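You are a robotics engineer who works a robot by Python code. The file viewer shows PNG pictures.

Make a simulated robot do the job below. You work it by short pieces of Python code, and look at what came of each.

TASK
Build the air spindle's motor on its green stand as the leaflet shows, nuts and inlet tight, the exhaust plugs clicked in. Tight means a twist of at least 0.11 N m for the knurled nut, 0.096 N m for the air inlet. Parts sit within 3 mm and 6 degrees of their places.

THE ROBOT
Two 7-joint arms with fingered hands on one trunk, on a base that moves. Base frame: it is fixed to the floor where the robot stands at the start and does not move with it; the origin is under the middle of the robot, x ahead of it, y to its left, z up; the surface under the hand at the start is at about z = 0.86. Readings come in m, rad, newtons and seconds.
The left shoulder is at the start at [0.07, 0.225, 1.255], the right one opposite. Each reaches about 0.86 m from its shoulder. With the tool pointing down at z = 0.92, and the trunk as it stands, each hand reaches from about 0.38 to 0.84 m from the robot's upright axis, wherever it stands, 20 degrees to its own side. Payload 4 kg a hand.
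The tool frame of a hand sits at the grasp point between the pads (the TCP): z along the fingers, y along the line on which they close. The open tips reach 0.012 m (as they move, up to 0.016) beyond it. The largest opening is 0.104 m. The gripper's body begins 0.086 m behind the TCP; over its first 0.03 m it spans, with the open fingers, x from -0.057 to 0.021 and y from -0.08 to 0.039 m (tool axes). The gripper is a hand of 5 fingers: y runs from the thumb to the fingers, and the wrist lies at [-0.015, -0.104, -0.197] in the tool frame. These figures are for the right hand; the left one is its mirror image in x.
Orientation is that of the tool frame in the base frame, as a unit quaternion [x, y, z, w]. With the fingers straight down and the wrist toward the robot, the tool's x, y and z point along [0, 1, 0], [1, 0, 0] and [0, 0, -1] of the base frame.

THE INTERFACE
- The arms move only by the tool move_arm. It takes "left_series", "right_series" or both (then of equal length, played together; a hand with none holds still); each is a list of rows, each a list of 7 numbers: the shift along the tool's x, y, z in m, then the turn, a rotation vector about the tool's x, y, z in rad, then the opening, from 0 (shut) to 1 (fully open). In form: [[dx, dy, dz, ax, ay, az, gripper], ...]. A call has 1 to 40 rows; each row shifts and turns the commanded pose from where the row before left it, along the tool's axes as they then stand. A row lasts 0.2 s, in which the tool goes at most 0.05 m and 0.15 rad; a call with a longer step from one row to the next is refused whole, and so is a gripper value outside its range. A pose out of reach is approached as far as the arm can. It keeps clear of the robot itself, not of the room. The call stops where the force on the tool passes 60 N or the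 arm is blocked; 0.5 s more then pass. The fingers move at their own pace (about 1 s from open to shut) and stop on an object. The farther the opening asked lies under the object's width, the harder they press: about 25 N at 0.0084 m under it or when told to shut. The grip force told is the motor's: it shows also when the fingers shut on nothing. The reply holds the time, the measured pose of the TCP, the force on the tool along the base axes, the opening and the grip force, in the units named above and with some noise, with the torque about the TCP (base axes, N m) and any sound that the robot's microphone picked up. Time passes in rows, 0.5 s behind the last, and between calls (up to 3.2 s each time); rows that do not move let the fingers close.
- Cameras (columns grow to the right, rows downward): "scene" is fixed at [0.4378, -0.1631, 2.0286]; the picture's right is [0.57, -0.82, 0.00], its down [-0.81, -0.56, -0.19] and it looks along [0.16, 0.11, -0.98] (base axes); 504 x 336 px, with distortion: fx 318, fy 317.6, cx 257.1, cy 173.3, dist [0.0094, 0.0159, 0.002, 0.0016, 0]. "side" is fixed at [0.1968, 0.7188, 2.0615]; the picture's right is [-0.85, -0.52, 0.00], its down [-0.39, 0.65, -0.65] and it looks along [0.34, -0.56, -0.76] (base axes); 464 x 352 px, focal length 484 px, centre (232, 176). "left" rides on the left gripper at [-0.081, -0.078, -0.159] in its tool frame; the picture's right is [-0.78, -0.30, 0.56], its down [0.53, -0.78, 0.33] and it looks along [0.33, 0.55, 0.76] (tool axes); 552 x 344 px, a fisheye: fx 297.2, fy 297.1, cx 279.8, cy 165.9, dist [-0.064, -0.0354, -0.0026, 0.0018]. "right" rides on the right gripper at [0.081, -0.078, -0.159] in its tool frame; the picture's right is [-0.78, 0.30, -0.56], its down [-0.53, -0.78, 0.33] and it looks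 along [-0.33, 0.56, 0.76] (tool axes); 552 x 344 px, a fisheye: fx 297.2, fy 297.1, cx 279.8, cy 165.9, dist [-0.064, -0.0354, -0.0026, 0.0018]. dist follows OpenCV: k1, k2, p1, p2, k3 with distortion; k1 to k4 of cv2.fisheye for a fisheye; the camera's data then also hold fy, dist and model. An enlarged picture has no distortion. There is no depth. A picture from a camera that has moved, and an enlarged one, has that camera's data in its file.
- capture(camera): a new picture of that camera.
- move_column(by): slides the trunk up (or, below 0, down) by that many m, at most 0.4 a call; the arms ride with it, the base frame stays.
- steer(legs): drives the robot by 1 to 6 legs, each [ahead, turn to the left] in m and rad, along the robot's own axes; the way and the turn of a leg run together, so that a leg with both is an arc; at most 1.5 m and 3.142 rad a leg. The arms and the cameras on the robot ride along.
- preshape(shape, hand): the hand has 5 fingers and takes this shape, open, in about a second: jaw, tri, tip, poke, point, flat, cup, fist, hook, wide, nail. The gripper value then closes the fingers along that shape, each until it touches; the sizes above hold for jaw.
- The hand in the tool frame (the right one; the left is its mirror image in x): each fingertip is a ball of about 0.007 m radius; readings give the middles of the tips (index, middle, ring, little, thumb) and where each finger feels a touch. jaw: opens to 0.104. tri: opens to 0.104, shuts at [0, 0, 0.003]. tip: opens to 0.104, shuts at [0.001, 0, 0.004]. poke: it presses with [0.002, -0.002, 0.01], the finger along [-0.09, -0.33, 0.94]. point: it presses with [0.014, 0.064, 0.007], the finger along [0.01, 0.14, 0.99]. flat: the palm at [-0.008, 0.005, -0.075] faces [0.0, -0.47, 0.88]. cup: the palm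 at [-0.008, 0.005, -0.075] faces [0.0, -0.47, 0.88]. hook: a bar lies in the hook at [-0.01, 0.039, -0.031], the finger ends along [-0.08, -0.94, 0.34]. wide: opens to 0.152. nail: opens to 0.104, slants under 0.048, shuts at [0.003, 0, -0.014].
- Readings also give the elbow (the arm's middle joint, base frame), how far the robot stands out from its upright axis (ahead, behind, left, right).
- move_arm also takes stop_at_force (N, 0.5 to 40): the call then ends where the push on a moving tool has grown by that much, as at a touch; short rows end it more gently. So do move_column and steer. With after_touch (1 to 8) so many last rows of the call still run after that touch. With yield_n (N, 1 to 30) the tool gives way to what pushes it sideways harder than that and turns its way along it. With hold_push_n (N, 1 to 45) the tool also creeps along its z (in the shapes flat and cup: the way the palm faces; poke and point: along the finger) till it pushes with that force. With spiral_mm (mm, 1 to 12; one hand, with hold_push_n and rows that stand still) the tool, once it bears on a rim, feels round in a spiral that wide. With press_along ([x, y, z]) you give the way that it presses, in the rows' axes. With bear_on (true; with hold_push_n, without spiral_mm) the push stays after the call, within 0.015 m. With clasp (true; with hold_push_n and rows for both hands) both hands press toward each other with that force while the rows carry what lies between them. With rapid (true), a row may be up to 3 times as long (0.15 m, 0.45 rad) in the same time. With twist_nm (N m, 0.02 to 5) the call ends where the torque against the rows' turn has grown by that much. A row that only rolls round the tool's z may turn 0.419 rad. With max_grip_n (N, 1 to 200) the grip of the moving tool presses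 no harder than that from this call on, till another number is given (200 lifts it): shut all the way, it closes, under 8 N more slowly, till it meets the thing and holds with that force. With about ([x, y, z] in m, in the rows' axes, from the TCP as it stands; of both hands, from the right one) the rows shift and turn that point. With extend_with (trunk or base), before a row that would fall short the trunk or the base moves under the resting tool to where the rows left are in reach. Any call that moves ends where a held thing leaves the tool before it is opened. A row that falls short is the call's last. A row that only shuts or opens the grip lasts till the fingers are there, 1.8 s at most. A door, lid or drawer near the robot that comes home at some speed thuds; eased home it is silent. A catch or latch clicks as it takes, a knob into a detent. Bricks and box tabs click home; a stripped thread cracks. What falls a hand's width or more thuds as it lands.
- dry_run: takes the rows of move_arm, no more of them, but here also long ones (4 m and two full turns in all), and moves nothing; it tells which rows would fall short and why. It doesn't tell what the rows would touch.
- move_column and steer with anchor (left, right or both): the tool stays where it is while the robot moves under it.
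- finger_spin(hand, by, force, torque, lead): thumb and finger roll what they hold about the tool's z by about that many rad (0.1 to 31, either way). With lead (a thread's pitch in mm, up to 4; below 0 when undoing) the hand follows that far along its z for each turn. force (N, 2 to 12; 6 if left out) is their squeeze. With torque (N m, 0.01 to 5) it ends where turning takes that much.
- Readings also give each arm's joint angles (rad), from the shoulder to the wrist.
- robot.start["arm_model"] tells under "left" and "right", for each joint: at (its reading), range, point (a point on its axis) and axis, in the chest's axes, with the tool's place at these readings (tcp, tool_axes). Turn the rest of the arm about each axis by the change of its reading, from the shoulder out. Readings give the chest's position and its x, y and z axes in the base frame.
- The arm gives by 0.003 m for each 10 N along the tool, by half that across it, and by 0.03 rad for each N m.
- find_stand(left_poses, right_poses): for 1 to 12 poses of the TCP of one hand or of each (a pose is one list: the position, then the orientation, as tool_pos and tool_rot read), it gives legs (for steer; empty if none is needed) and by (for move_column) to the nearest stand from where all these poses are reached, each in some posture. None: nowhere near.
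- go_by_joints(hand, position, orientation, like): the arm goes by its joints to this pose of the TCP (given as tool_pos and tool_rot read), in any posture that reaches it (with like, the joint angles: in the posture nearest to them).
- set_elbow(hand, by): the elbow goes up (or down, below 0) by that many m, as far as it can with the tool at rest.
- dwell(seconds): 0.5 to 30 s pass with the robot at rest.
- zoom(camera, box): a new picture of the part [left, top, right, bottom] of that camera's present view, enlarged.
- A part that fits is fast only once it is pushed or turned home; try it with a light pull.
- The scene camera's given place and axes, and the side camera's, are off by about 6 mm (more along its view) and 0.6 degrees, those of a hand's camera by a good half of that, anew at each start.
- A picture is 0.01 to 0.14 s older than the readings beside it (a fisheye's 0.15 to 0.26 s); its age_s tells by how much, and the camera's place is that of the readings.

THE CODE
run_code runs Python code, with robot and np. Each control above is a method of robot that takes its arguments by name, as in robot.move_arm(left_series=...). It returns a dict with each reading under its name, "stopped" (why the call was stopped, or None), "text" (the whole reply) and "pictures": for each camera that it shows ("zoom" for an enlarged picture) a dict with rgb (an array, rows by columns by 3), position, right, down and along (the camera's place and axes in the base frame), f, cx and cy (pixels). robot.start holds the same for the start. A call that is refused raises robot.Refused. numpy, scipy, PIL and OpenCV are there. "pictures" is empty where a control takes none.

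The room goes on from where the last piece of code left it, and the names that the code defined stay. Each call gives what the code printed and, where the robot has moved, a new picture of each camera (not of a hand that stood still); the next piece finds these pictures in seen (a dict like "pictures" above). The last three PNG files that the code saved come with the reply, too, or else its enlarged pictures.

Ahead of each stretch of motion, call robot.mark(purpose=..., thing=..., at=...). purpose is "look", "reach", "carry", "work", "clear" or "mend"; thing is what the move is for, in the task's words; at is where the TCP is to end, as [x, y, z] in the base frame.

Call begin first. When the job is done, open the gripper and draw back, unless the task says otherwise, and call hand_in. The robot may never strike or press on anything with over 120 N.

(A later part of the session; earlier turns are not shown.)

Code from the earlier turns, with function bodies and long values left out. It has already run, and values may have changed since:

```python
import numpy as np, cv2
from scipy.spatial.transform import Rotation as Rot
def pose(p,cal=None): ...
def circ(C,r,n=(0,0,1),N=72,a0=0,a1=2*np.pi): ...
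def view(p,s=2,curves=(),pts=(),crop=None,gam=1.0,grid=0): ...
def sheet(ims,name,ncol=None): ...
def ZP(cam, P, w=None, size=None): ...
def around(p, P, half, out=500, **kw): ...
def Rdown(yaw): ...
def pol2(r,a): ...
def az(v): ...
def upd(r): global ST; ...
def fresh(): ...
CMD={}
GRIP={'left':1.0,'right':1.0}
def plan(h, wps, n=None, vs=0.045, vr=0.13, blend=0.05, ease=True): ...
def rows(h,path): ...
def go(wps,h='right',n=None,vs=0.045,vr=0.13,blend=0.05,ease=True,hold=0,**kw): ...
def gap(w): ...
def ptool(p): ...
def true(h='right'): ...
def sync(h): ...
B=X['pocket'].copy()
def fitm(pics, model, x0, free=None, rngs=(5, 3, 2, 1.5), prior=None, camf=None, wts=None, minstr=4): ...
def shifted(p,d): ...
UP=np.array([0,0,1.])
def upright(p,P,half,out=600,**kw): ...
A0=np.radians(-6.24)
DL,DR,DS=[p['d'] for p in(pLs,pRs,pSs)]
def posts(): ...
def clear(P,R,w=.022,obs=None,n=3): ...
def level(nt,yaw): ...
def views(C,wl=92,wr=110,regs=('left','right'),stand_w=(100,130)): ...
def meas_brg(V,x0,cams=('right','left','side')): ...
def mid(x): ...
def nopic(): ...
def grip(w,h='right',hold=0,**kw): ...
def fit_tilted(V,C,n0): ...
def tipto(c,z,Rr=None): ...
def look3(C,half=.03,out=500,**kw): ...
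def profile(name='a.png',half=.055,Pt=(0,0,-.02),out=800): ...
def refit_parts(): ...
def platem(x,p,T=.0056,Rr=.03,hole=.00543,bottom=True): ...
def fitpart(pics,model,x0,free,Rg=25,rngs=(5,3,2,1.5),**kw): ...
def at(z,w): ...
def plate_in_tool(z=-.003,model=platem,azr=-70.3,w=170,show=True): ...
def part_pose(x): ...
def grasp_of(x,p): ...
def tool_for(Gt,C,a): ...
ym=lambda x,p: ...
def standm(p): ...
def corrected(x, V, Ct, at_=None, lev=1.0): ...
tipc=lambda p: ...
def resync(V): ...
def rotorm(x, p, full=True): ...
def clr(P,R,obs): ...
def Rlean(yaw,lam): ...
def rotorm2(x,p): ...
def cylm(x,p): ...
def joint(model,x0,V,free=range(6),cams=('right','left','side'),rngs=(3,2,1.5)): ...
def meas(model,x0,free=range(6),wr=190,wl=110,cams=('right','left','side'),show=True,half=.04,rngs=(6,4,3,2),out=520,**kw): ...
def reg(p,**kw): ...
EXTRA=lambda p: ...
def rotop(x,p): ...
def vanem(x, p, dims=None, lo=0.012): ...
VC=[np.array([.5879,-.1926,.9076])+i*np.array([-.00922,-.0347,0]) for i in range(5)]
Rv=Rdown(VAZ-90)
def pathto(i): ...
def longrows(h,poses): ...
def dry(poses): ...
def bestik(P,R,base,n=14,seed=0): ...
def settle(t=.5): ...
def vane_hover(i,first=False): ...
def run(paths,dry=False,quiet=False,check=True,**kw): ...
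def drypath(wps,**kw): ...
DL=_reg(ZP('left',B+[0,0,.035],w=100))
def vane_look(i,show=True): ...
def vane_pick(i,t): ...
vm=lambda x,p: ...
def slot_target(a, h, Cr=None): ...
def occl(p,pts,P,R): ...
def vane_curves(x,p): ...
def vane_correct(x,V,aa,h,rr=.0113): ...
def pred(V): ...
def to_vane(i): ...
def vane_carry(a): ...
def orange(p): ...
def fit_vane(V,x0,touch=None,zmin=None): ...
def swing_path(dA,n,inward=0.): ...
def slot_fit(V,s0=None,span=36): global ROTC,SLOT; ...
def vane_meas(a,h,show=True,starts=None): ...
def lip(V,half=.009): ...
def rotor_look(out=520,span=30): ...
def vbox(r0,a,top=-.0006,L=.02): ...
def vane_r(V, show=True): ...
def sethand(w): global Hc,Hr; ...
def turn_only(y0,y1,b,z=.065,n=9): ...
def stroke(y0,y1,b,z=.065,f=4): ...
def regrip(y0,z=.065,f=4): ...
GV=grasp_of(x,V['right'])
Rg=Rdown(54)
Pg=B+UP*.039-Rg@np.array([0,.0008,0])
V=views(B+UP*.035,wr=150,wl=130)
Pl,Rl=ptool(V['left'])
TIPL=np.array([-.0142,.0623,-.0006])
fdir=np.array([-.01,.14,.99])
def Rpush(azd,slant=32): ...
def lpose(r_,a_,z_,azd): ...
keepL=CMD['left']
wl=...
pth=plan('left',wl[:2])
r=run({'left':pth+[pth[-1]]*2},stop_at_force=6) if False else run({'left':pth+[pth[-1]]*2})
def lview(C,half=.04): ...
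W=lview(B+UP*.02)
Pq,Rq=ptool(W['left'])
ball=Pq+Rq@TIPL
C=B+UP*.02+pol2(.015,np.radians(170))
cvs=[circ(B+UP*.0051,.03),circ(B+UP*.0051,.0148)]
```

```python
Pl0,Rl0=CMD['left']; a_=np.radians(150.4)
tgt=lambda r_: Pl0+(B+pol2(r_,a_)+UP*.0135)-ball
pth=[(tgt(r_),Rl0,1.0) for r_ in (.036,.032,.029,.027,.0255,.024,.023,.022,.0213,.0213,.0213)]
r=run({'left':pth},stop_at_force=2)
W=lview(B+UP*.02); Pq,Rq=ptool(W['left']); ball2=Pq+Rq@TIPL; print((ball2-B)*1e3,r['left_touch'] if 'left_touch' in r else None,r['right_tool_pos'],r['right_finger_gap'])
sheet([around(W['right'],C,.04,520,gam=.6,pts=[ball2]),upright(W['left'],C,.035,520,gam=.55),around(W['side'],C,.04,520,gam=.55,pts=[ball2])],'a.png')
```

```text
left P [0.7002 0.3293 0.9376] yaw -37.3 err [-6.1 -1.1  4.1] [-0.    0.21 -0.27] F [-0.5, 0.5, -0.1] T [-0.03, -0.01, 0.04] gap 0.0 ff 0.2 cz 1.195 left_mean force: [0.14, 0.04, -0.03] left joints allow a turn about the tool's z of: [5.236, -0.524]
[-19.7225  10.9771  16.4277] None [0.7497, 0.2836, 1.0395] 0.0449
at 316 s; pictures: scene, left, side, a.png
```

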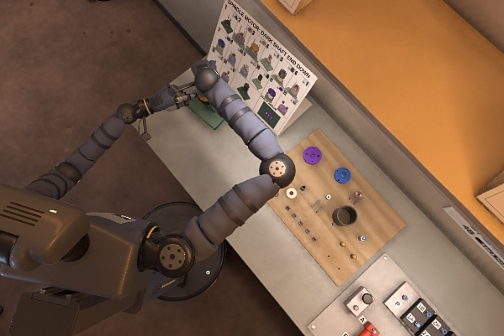

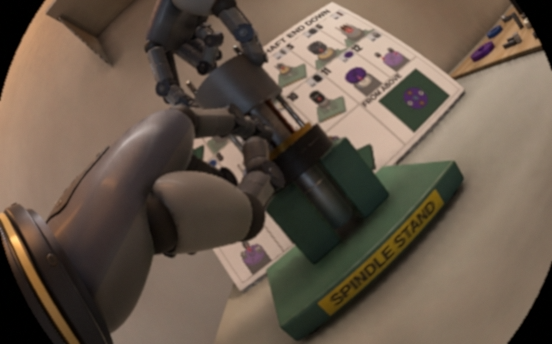

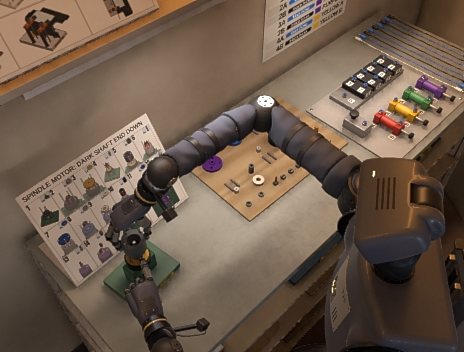

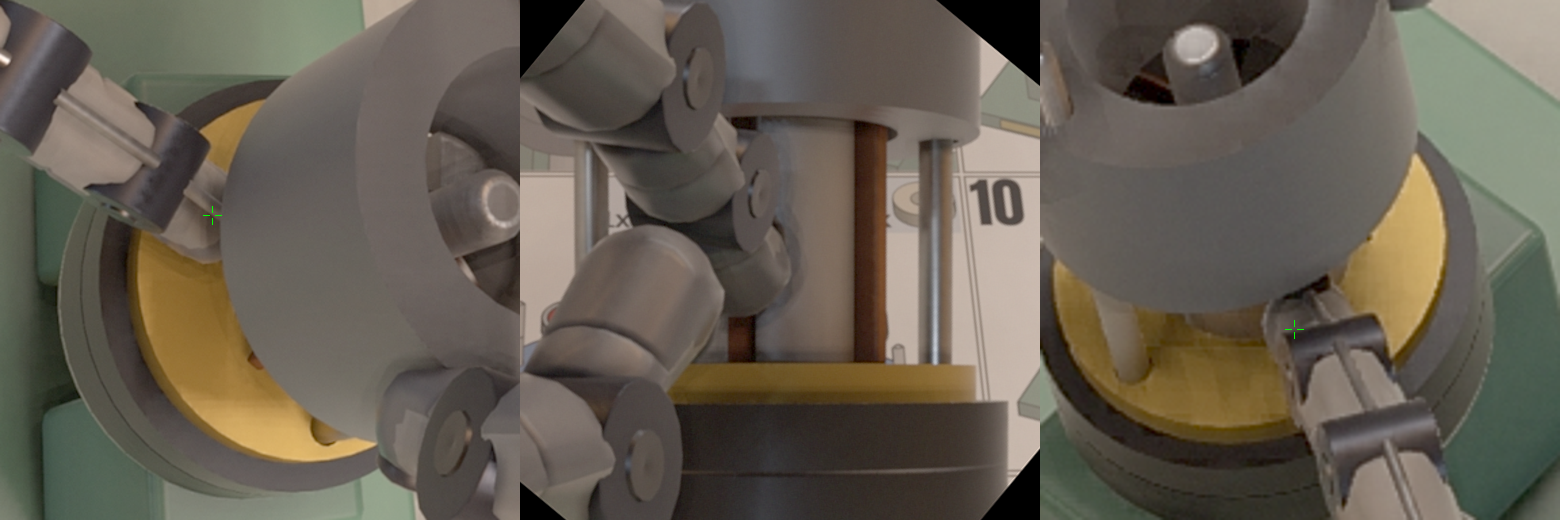

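```python
Pl1,_=CMD['left']
pth=[(Pl1-pol2(d_,a_)-UP*d_*.7,Rl0,1.0) for d_ in (.0007,.0014,.002,.002,.002)]
r=run({'left':pth},stop_at_force=1.5)
W=lview(B+UP*.02); Pq,Rq=ptool(W['left']); ball2=Pq+Rq@TIPL; print((ball2-B)*1e3,r.get('left_touch'))
sheet([around(W['right'],C,.04,520,gam=.6,pts=[ball2]),upright(W['left'],C,.035,520,gam=.55),around(W['side'],C,.04,520,gam=.55,pts=[ball2])],'a.png')
```

```text
left P [0.7041 0.3286 0.9363] yaw -37.4 err [0. 0. 0.] [-0.07  0.12 -0.38] F [-1.2, 1.7, 0.9] T [-0.04, -0.09, -0.01] gap 0.0 ff 0.0 cz 1.195 left_mean force: [-0.78, 0.54, 0.06] left_touch: [[-0.0102, 0.0694, 0.0051], -, -, -, -] left joints allow a turn about the tool's z of: [5.236, -0.524] stopped in row 5 (left hand): the force on the tool changed by as much as was asked; the commanded pose now lies on the row's line, as far along as the tool got
[-18.8883  10.0412  13.4813] [[-0.0102, 0.0694, 0.0051], None, None, None, None]
at 317 s; pictures: scene, side, a.png
```

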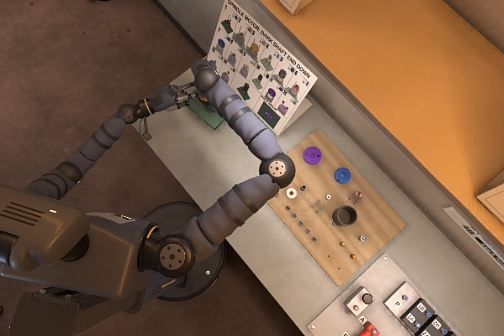

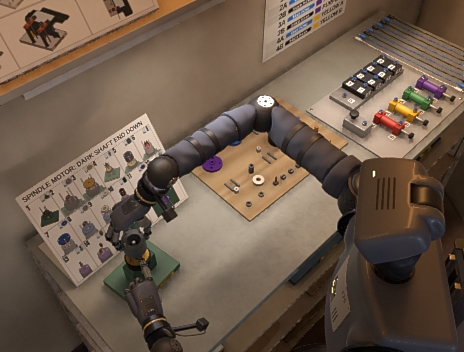

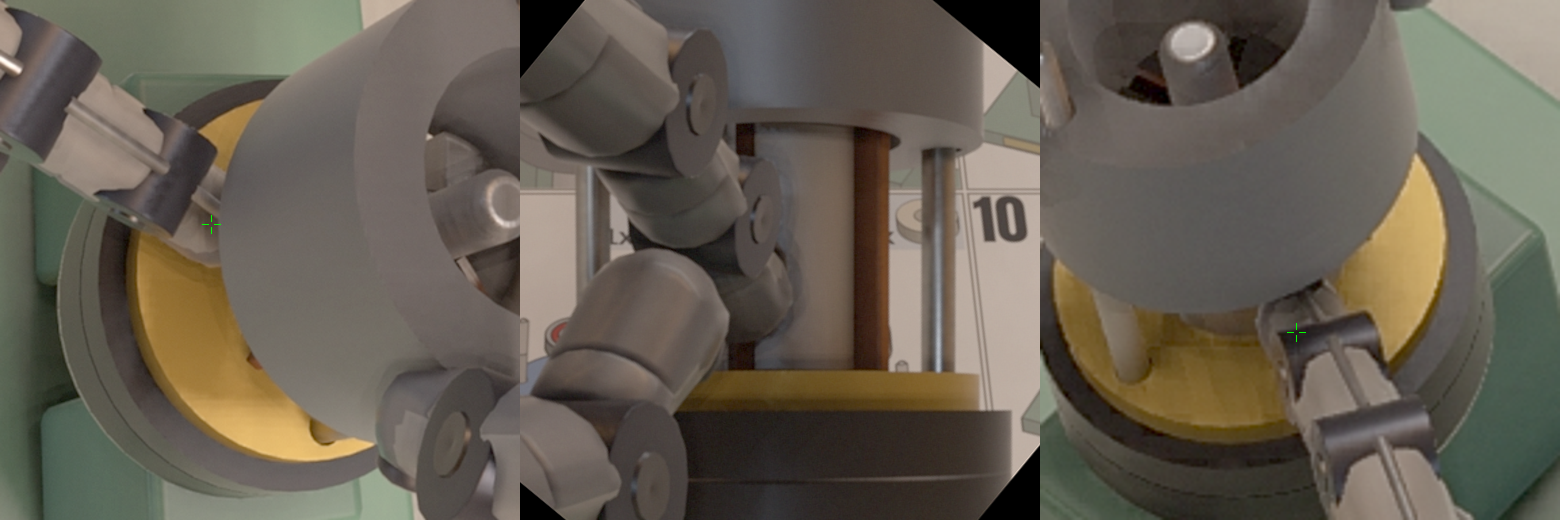

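```python
CMD['left']=(Pq,Rq)
w2=[lpose(.028,151,.0145,-30),lpose(.036,172,.015,-18),lpose(.036,205,.015,-2),lpose(.032,221,.014,4)]
robot.mark(purpose='mend',thing='vane (push it back into its slot)',at=list(lpose(.022,222,.014,4)[0]))
pth=plan('left',w2,vs=.012,blend=.003); r=run({'left':pth+[pth[-1]]*2},stop_at_force=4)
W=lview(B+UP*.02); Pq,Rq=ptool(W['left']); ball2=Pq+Rq@TIPL; print((ball2-B)*1e3,r.get('left_touch'))
sheet([around(W['right'],C,.04,520,gam=.6,pts=[ball2]),upright(W['left'],C,.04,520,gam=.55,pts=[ball2]),around(W['side'],C,.04,520,gam=.55,pts=[ball2],curves=cvs)],'a.png')
```

```text
left P [0.6826 0.2792 0.9344] yaw -3.0 err [-2.   0.6  2.3] [-0.03 -0.01  0.13] F [0.5, 0.7, 0.2] T [-0.01, 0.02, 0.0] gap 0.0 ff 0.0 cz 1.1947 left_mean force: [-0.48, 0.22, 0.05] left joints allow a turn about the tool's z of: [2.094, -0.698]
[-21.8718 -21.4049  13.0479] None
at 323 s; pictures: scene, left, side, a.png
```

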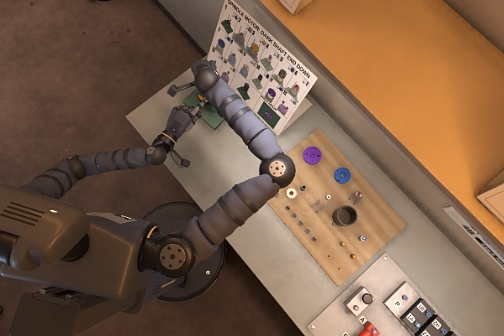

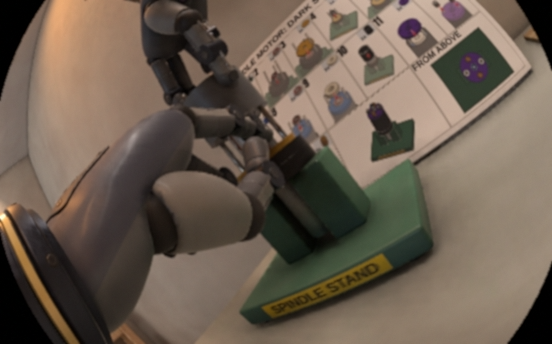

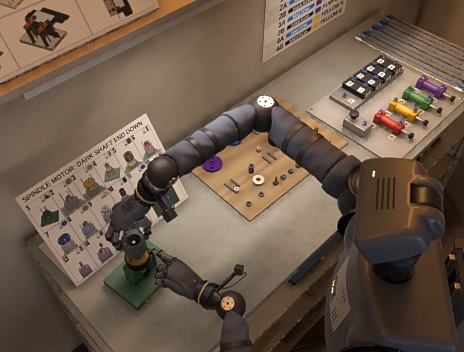

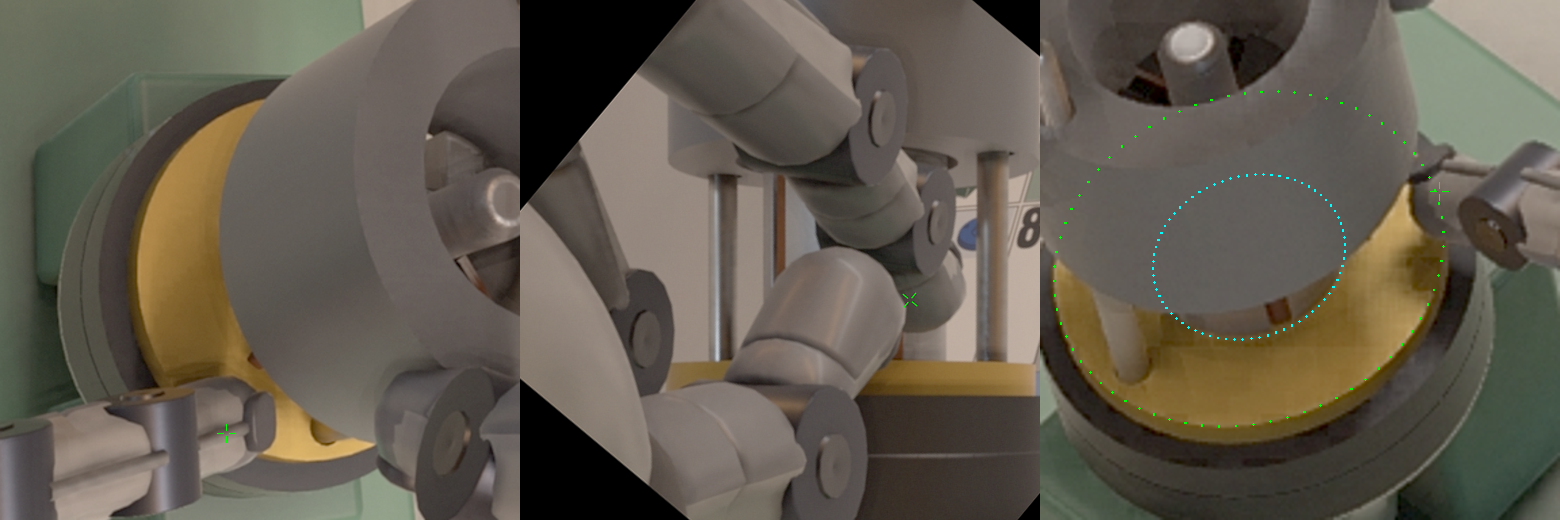

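```python
Pl0,Rl0=CMD['left']; a_=np.radians(221.5); ball=ball2.copy()
tgt=lambda r_: Pl0+(B+pol2(r_,a_)+UP*.013)-ball
pth=[(tgt(r_),Rl0,1.0) for r_ in (.029,.0275,.026,.025,.024,.023,.0222,.0215,.021,.021,.021)]
r=run({'left':pth},stop_at_force=1.6)
W=lview(B+UP*.02); Pq,Rq=ptool(W['left']); ball2=Pq+Rq@TIPL; print((ball2-B)*1e3,r.get('left_touch'))
sheet([around(W['right'],C,.04,520,gam=.6,pts=[ball2]),upright(W['left'],C,.04,520,gam=.55,pts=[ball2]),around(W['side'],C,.04,520,gam=.55,pts=[ball2],curves=cvs)],'a.png')
```

```text
left P [0.6877 0.2854 0.9351] yaw -3.2 err [-3.  -0.7  3. ] [-0.03 -0.08 -0.06] F [-0.3, 0.3, -1.0] T [-0.04, 0.01, -0.03] gap 0.0 ff 0.0 cz 1.1946 left_mean force: [-0.22, 0.19, 0.11] left joints allow a turn about the tool's z of: [2.094, -0.698]
[-17.6569 -14.1832  15.5965] None
at 326 s; pictures: scene, left, side, a.png
```

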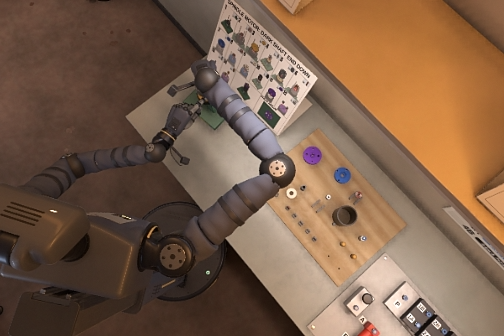

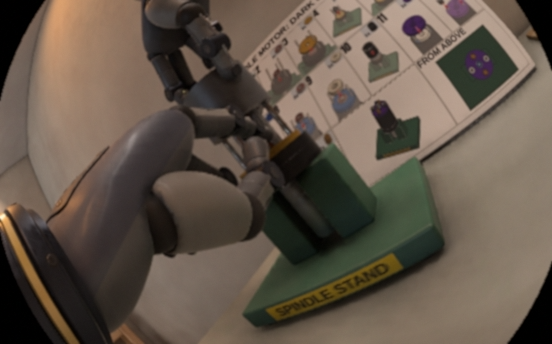

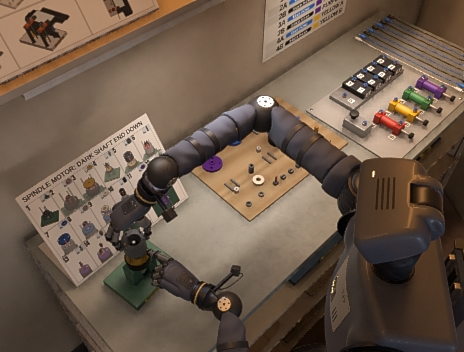

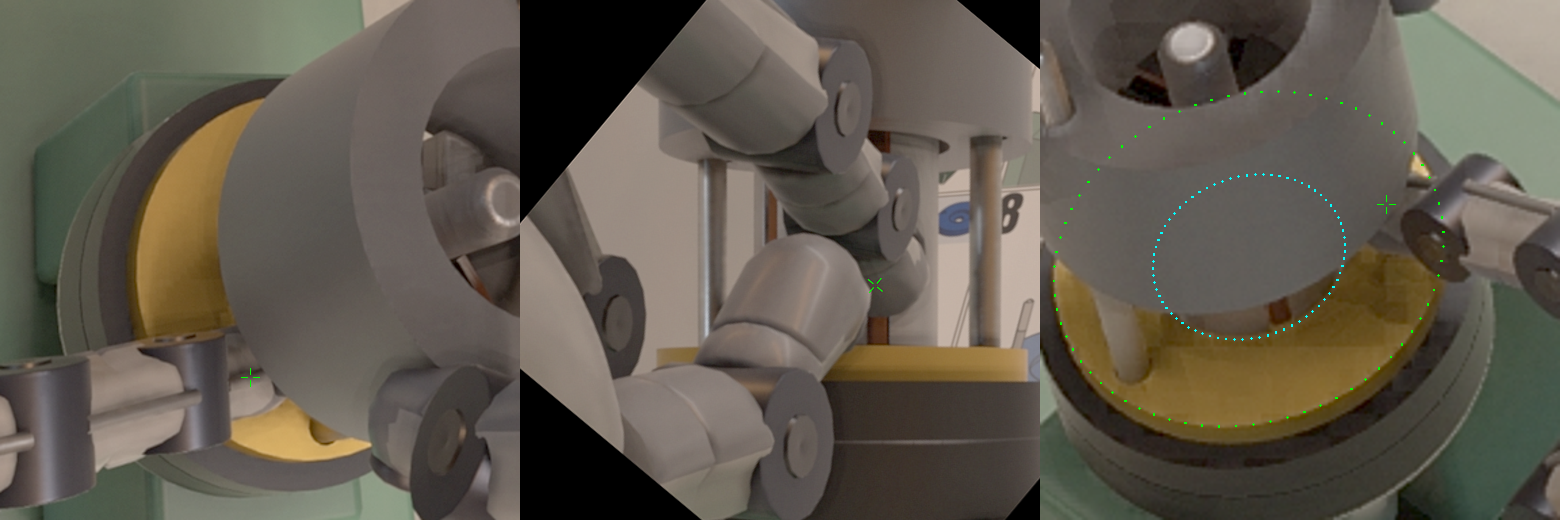

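```python
Pl1,_=CMD['left']
pth=[(Pl1-pol2(d_,a_),Rl0,1.0) for d_ in (.0005,.001,.0015,.0015,.0015)]
r=run({'left':pth},stop_at_force=1.5)
W=lview(B+UP*.02); Pq,Rq=ptool(W['left']); ball2=Pq+Rq@TIPL; print((ball2-B)*1e3,r.get('left_touch'))
sheet([around(W['right'],C,.04,520,gam=.6,pts=[ball2]),upright(W['left'],C,.04,520,gam=.55,pts=[ball2]),around(W['side'],C,.04,520,gam=.55,pts=[ball2],curves=cvs)],'a.png')
```

```text
left P [0.6887 0.2869 0.9358] yaw -3.1 err [-3.1 -0.2  3.7] [-0.11 -0.15 -0.09] F [-0.4, 0.1, -0.9] T [0.02, -0.03, -0.02] gap 0.0961 ff 0.0 cz 1.1946 left_mean force: [-0.79, -0.52, -0.2] left_touch: [[-0.01, 0.069, 0.0047], -, -, -, -] left joints allow a turn about the tool's z of: [2.094, -0.698]
[-14.3569 -13.1135  15.3893] [[-0.01, 0.069, 0.0047], None, None, None, None]
at 327 s; pictures: scene, left, side, a.png
```

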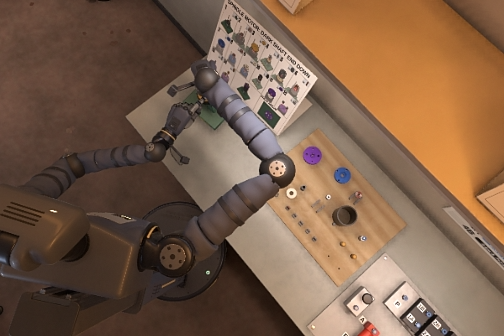

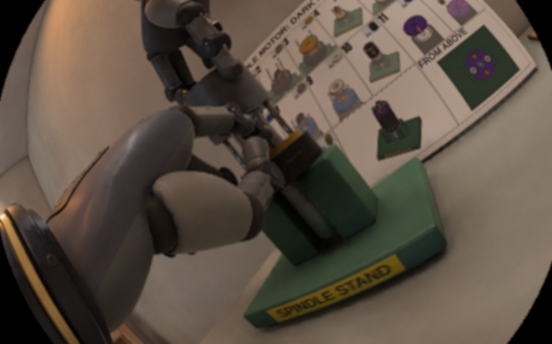

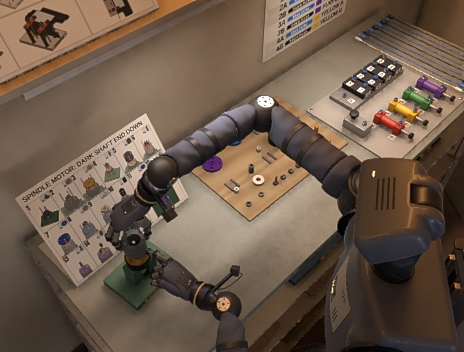

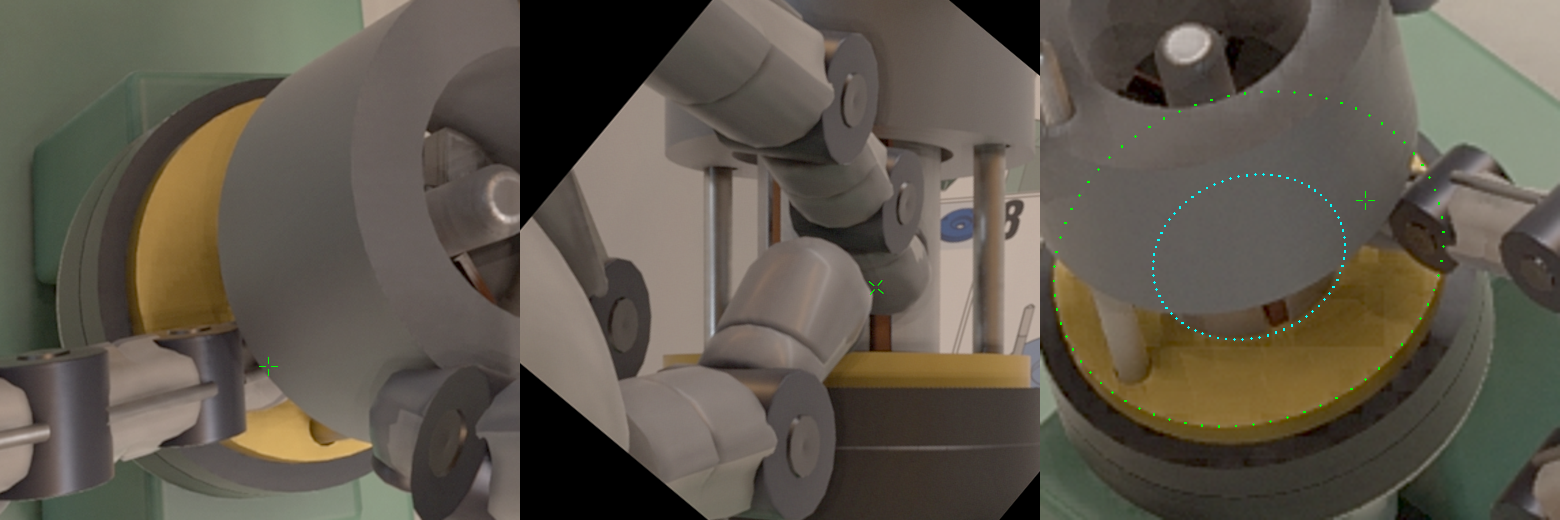

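```python
CMD['left']=(Pq,Rq); OBS=(Pl+UP*.018,Rl)
robot.mark(purpose='clear',thing='vane',at=list(OBS[0]))
w3=[lpose(.030,218,.016,4),lpose(.055,200,.022,0),lpose(.10,160,.07,-22),OBS]
pth=[(Pq+(w3[0][0]-Pq)*k,Rq,1.0) for k in(.2,.55,1)]; CMD['left']=pth[-1][:2]; p2=plan('left',w3[1:],blend=.02); CMD['left']=(Pq,Rq)
r=run({'left':pth+p2+[p2[-1]]*2})
W=lview(B+UP*.03)
sheet([around(W['right'],B+UP*.03,.045,520,gam=.6),upright(W['left'],B+UP*.035,.045,520,gam=.55),around(W['side'],B+UP*.03,.045,520,gam=.55,curves=cvs)],'a.png'); print(r['right_force'],r['right_finger_gap'])
```

```text
left P [0.6257 0.4691 1.1216] yaw -44.0 err [-7.   2.   2.6] [-0.37 -0.04  0.28] F [0.0, -0.6, 0.0] T [-0.01, 0.02, 0.0] gap 0.0961 ff 0.0 cz 1.1922 left_mean force: [0.01, 0.22, -0.18] left joints allow a turn about the tool's z of: [6.283, -2.967]
[0.2, 3.4, -4.6] 0.0445
at 330 s; pictures: scene, left, side, a.png
```

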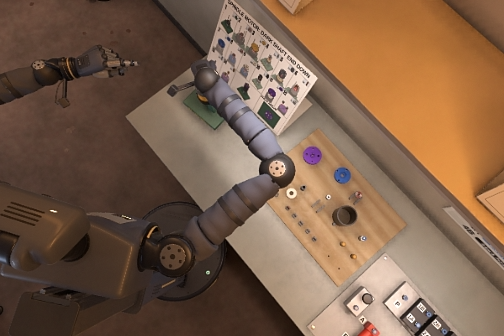

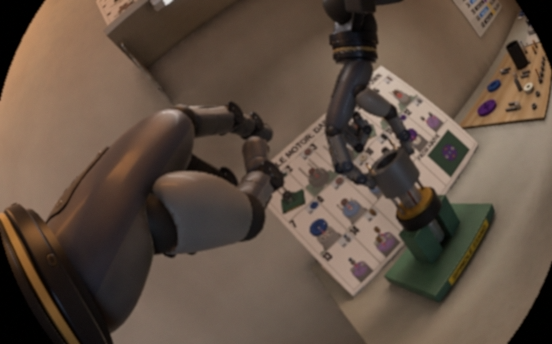

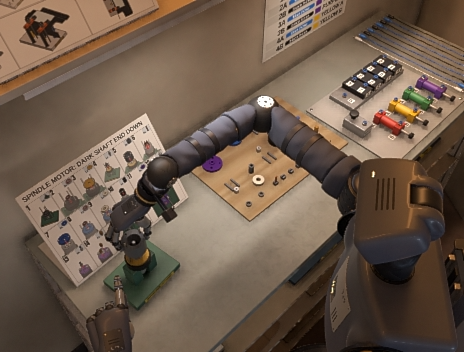

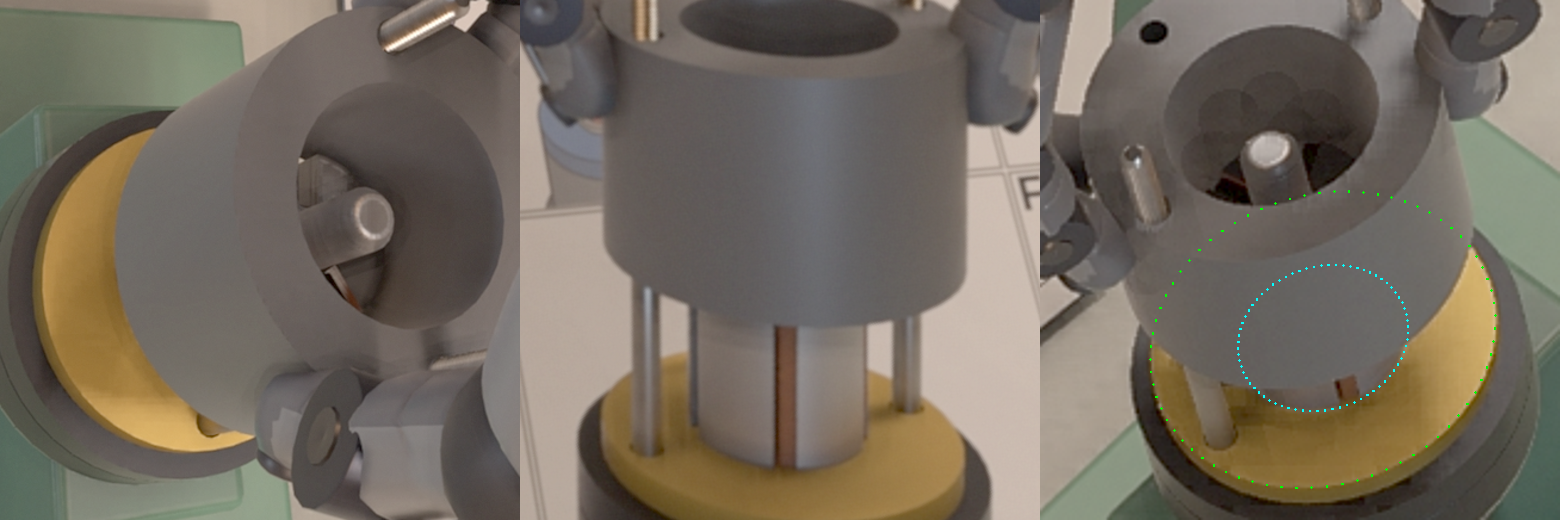

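```python
robot.mark(purpose='mend',thing='cylinder',at=list(B+UP*.039))
P,R=CMD['right']
zs=list(np.linspace(.004,.028,7))+[.030,.0315,.033,.034,.034]
r=run({'right':[(P-UP*z,R,0.) for z in zs]},stop_at_force=9)
V=views(B+UP*.03,wr=150,wl=130); P,R=ptool(V['right']); print((P-B)*1e3)
C=B+UP*.025; cvs2=[circ(B+UP*.0456,.03),circ(B+UP*.0051,.03)]
sheet([around(V['right'],C,.045,520,gam=.6),upright(V['left'],C,.045,520,gam=.55,curves=cvs2),around(V['side'],C,.045,520,gam=.55)],'a.png')
```

```text
right P [0.7484 0.2835 1.0067] yaw 54.0 err [-0.4  0.2  5.5] [ 0.2   0.11 -0.06] F [-0.5, 3.4, -3.2] T [-0.03, 0.04, 0.02] gap 0.0447 ff 21.9 cz 1.1922 right_touch: [[0.0077, 0.028, 0.0034], [-0.0075, 0.028, 0.0022], -, -, [0.0014, -0.03, 0.0034]] right joints allow a turn about the tool's z of: [2.793, -1.92]
[-0.0469 -0.0067 39.7702]
at 333 s; pictures: scene, right, side, a.png
```

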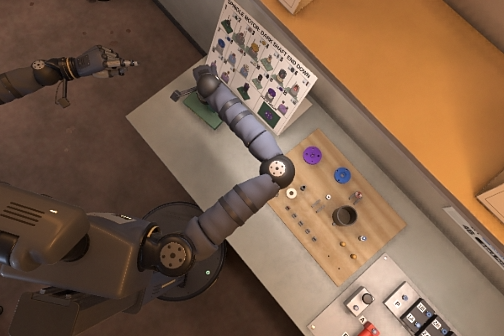

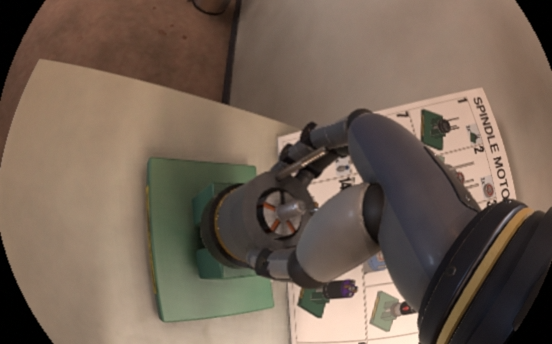

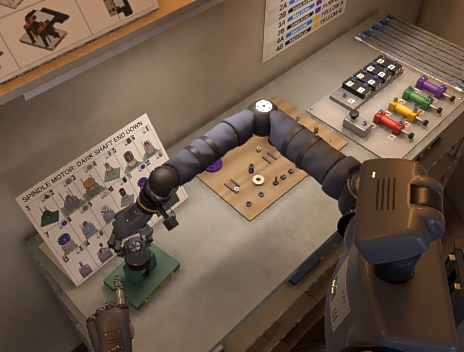

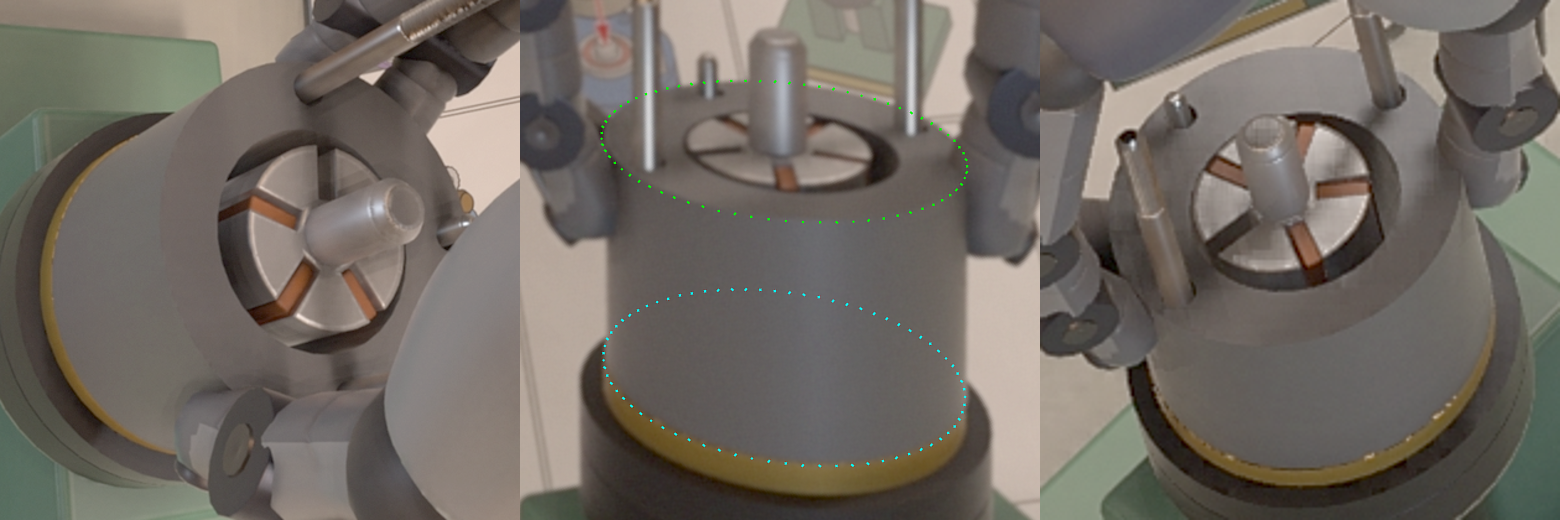

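```python
resync(V); P,R=CMD['right']; g=gap(.078)
robot.mark(purpose='clear',thing='cylinder',at=list(P+UP*.08))
r=run({'right':[(P-UP*.001,R,0.)]*2+[(P-UP*.001,R,g)]*3+[(P+UP*z,R,g) for z in (.008,.03,.055,.075,.082,.082)]},quiet=True)
upd(robot.preshape(shape='tip',hand='right')); GRIP['right']=1.0
V=rotor_look(span=12); vane_r(V)
xr_,q=fitm(list(V.values()),cylm,np.r_[B+UP*.0456,A0,0,0],rngs=(3,2,1.5)); print(q,(xr_[:3]-B)*1e3,np.degrees(xr_[3:6]))
```

```text
slots [  4.7  76.7 148.7 220.7 292.7] [(0.41, 98, 127), (0.34, 87, 120), (0.21, 140, 157)] [ 0.7  -0.07 45.  ]
{5: [('side', np.float64(7.5), np.float64(15.8))], 77: [('right', np.float64(14.2), np.float64(15.0)), ('side', np.float64(7.1), np.float64(16.0))], 149: [('right', np.float64(5.9), np.float64(15.6)), ('side', np.float64(4.8), np.float64(18.3))], 221: [('right', np.float64(5.3), np.float64(17.6)), ('side', np.float64(5.8), np.float64(15.4))], 293: [('right', np.float64(6.0), np.float64(16.3)), ('side', np.float64(9.9), np.float64(17.6))]}
[(0.26, 205, 227), (0.34, 178, 215), (0.26, 228, 248)] [ 0.1217 -0.4793 45.4158] [-6.7954  0.0545 -0.051 ]
at 338 s; pictures: scene, right, side, a.png
```

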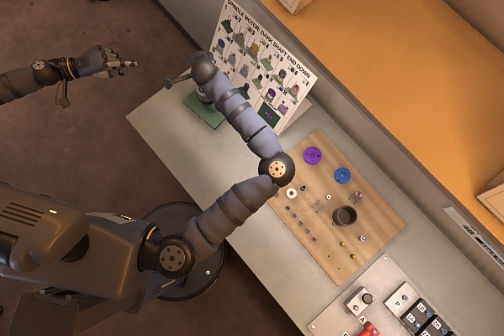

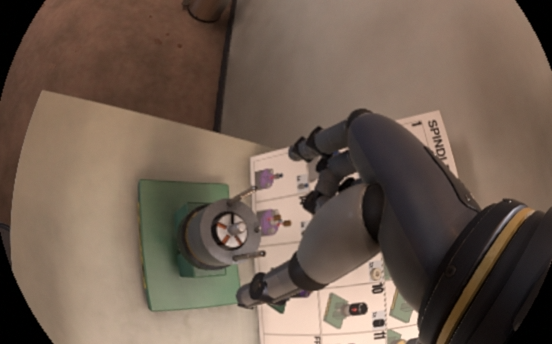

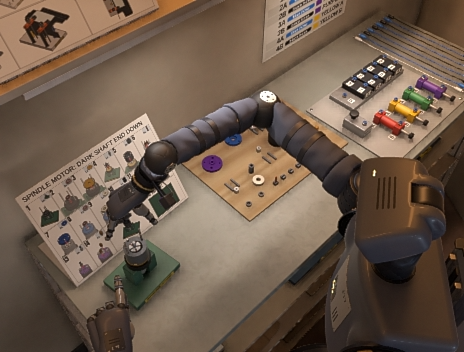

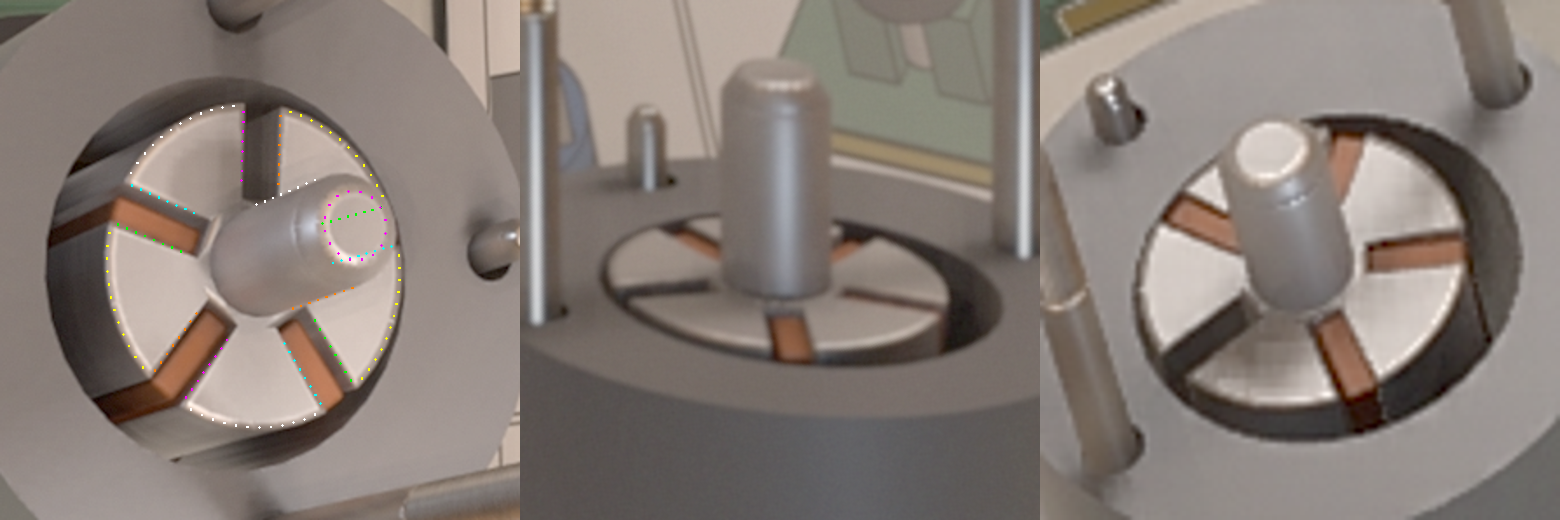

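```python
P,R=ptool(V['right']); CMD['right']=(P,R); i=0
robot.mark(purpose='reach',thing='vane',at=list(VC[i]))
w_=[([.735,.17,1.092],Rdown(25),gap(.05)),([.68,-.05,1.0],Rv,gap(.013)),(VC[i]+[.012,0.012,.05],Rv),(VC[i]+UP*.016,Rv)]
r=go(w_,blend=.04,hold=2); t=vane_look(0,show=True)
```

```text
right P [ 0.5876 -0.1913  0.9257] yaw -14.4 err [-0.3  1.3  2.1] [-0.11 -0.23  0.32] F [0.4, -0.2, 0.1] T [0.0, 0.01, 0.0] gap 0.0134 ff 0.0 cz 1.1929 right_mean force: [0.42, -0.2, -0.13] right joints allow a turn about the tool's z of: [1.745, -4.014]
[(0.15, 36, 41)] in tool [ 0.3552 -0.4015 17.3163] az 77.53967575989867
at 342 s; pictures: scene, right, side, a.png
```

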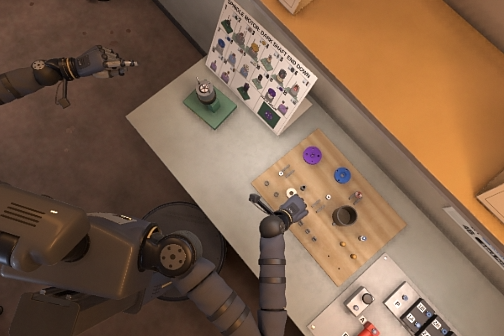

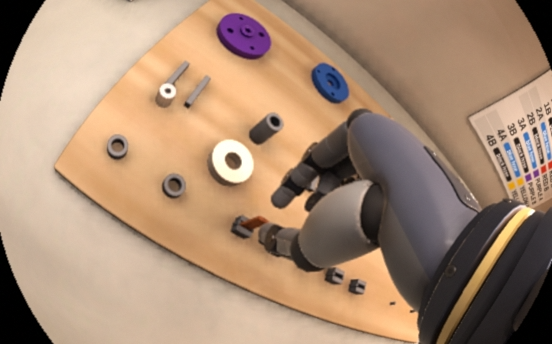

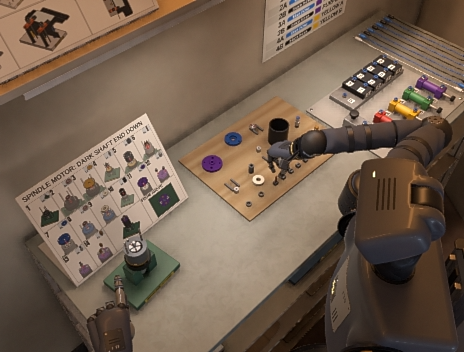

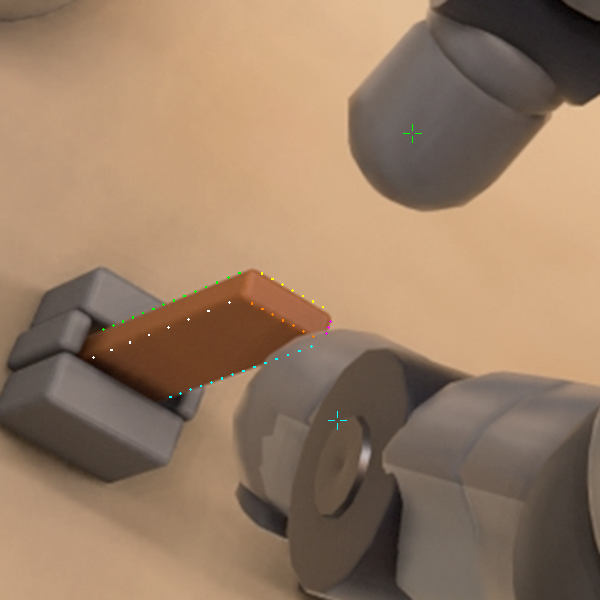

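```python
r=vane_pick(0,t,xo=.002)
tt=r['right_touch']; print(tt)
if tt[0] is not None and tt[4] is not None and abs(tt[0][1]-tt[4][1])>.0012:
    sync('right'); GV=(np.array([.0006,.0008,-.0012]),GV[1])
    a=np.radians(76.7); r=vane_carry(a); x,V,aa=vane_meas(a,.005,starts=(0,-.002,.002,-.004))
```

```text
corr [-0.3774 -1.5176  0.    ]
right P [ 0.5865 -0.1937  0.9091] yaw -14.4 err [-1.   0.4  2.9] [-0.11 -0.23  0.32] F [-0.7, -0.7, 0.3] T [-0.03, 0.02, 0.01] gap 0.0 ff 5.6 cz 1.1929 right_mean force: [0.22, -0.12, 0.3] right_touch: [[0.0012, 0.0025, 0.0039], -, -, -, [-0.0001, -0.0008, 0.0034]] right joints allow a turn about the tool's z of: [1.745, -4.014]
[0.002, 0.0068, 0.0045] [0.0007, -0.0077, 0.0024]
[[0.0012, 0.0025, 0.0039], None, None, None, [-0.0001, -0.0008, 0.0034]]
clearance 4.143438671689555 -18.755906237113248
right P [0.7529 0.2914 1.0511] yaw -18.8 err [ 1.5 -2.4 -0.2] [ 0.08  0.07 -0.06] F [-0.3, 0.5, 0.2] T [0.01, -0.03, 0.03] gap 0.0 ff 4.7 cz 1.1937 right_mean force: [0.06, 0.07, -0.19] right joints allow a turn about the tool's z of: [1.571, -3.142]
slots [  5.  77. 149. 221. 293.] [(0.57, 41, 64), (0.42, 94, 132), (0.32, 127, 144)] [ 0.59 -0.   45.  ]
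Traceback (most recent call last):
  File "code158", line 5, in <module>
    a=np.radians(76.7); r=vane_carry(a); x,V,aa=vane_meas(a,.005,starts=(0,-.002,.002,-.004))
                                                ~~~~~~~~~^^^^^^^^^^^^^^^^^^^^^^^^^^^^^^^^^^^^
KeyError: 'right_touch'
at 349 s; pictures: scene, right, side, 1391_zoom.png, 1392_zoom.png, 1393_zoom.png
```

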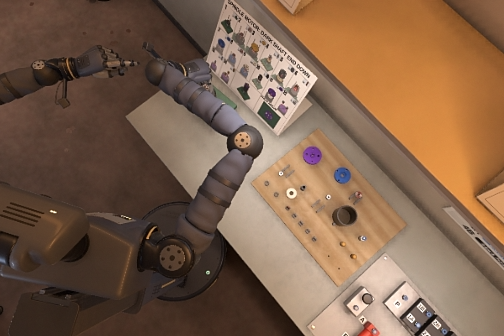

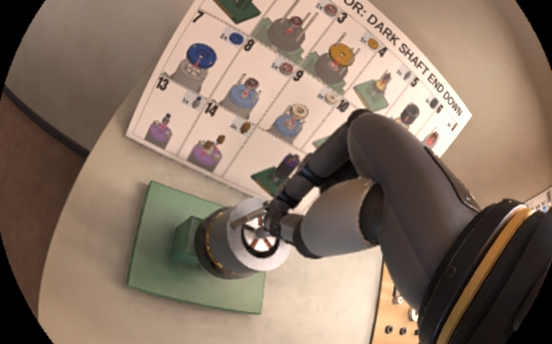

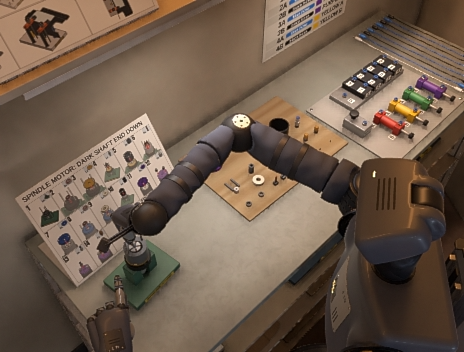

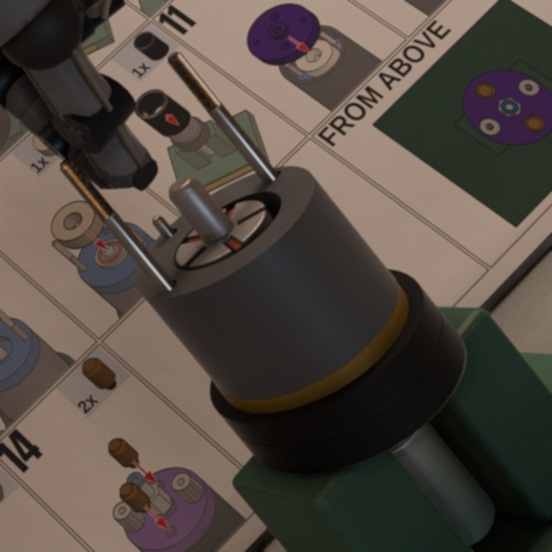

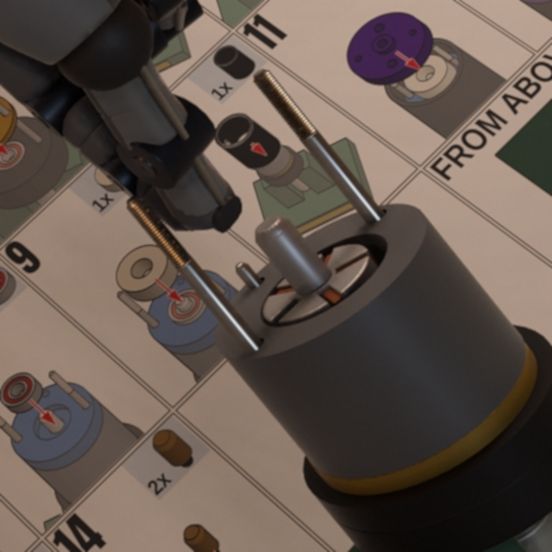

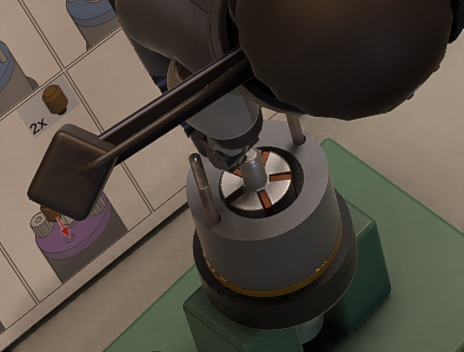

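```python
print(r['text'][-600:]); print(r['stopped'])
fresh(); ps=ZP('side',VC[0],w=90); pc=ZP('scene',VC[0],w=70)
sheet([view(ps,1.6,gam=.7,pts=[VC[0]]),view(pc,1.6,gam=.7,pts=[VC[0]])],'a.png')
```

```text
ape: tip
right_fingertips: [[0.0017, 0.0028, 0.0026], [-0.0089, -0.0023, -0.057], [-0.0254, -0.0048, -0.0642], [-0.0363, -0.006, -0.0694], [0.0003, -0.0041, 0.0019]]
right_joint angles: [1.749, 0.41, -1.663, 1.546, 1.077, -1.731, 1.824]
right_elbow: [0.6101, 0.0034, 1.2447]
right joints allow a turn about the tool's z of: [1.571, -3.142]
trunk travel left (down, up): [-0.689, 0.251]
robot x, y, heading: [0.1331, 0.1612, 0.411]
stands out: [0.661, 0.27, 0.565, 0.406]
chest position: [0.1325, 0.16, 1.1937]
chest axes: [[0.9153, 0.4027, -0.0001], [-0.4027, 0.9153, 0.0001], [0.0002, -0.0001, 1.0]]
None
at 349 s; pictures: a.png
```

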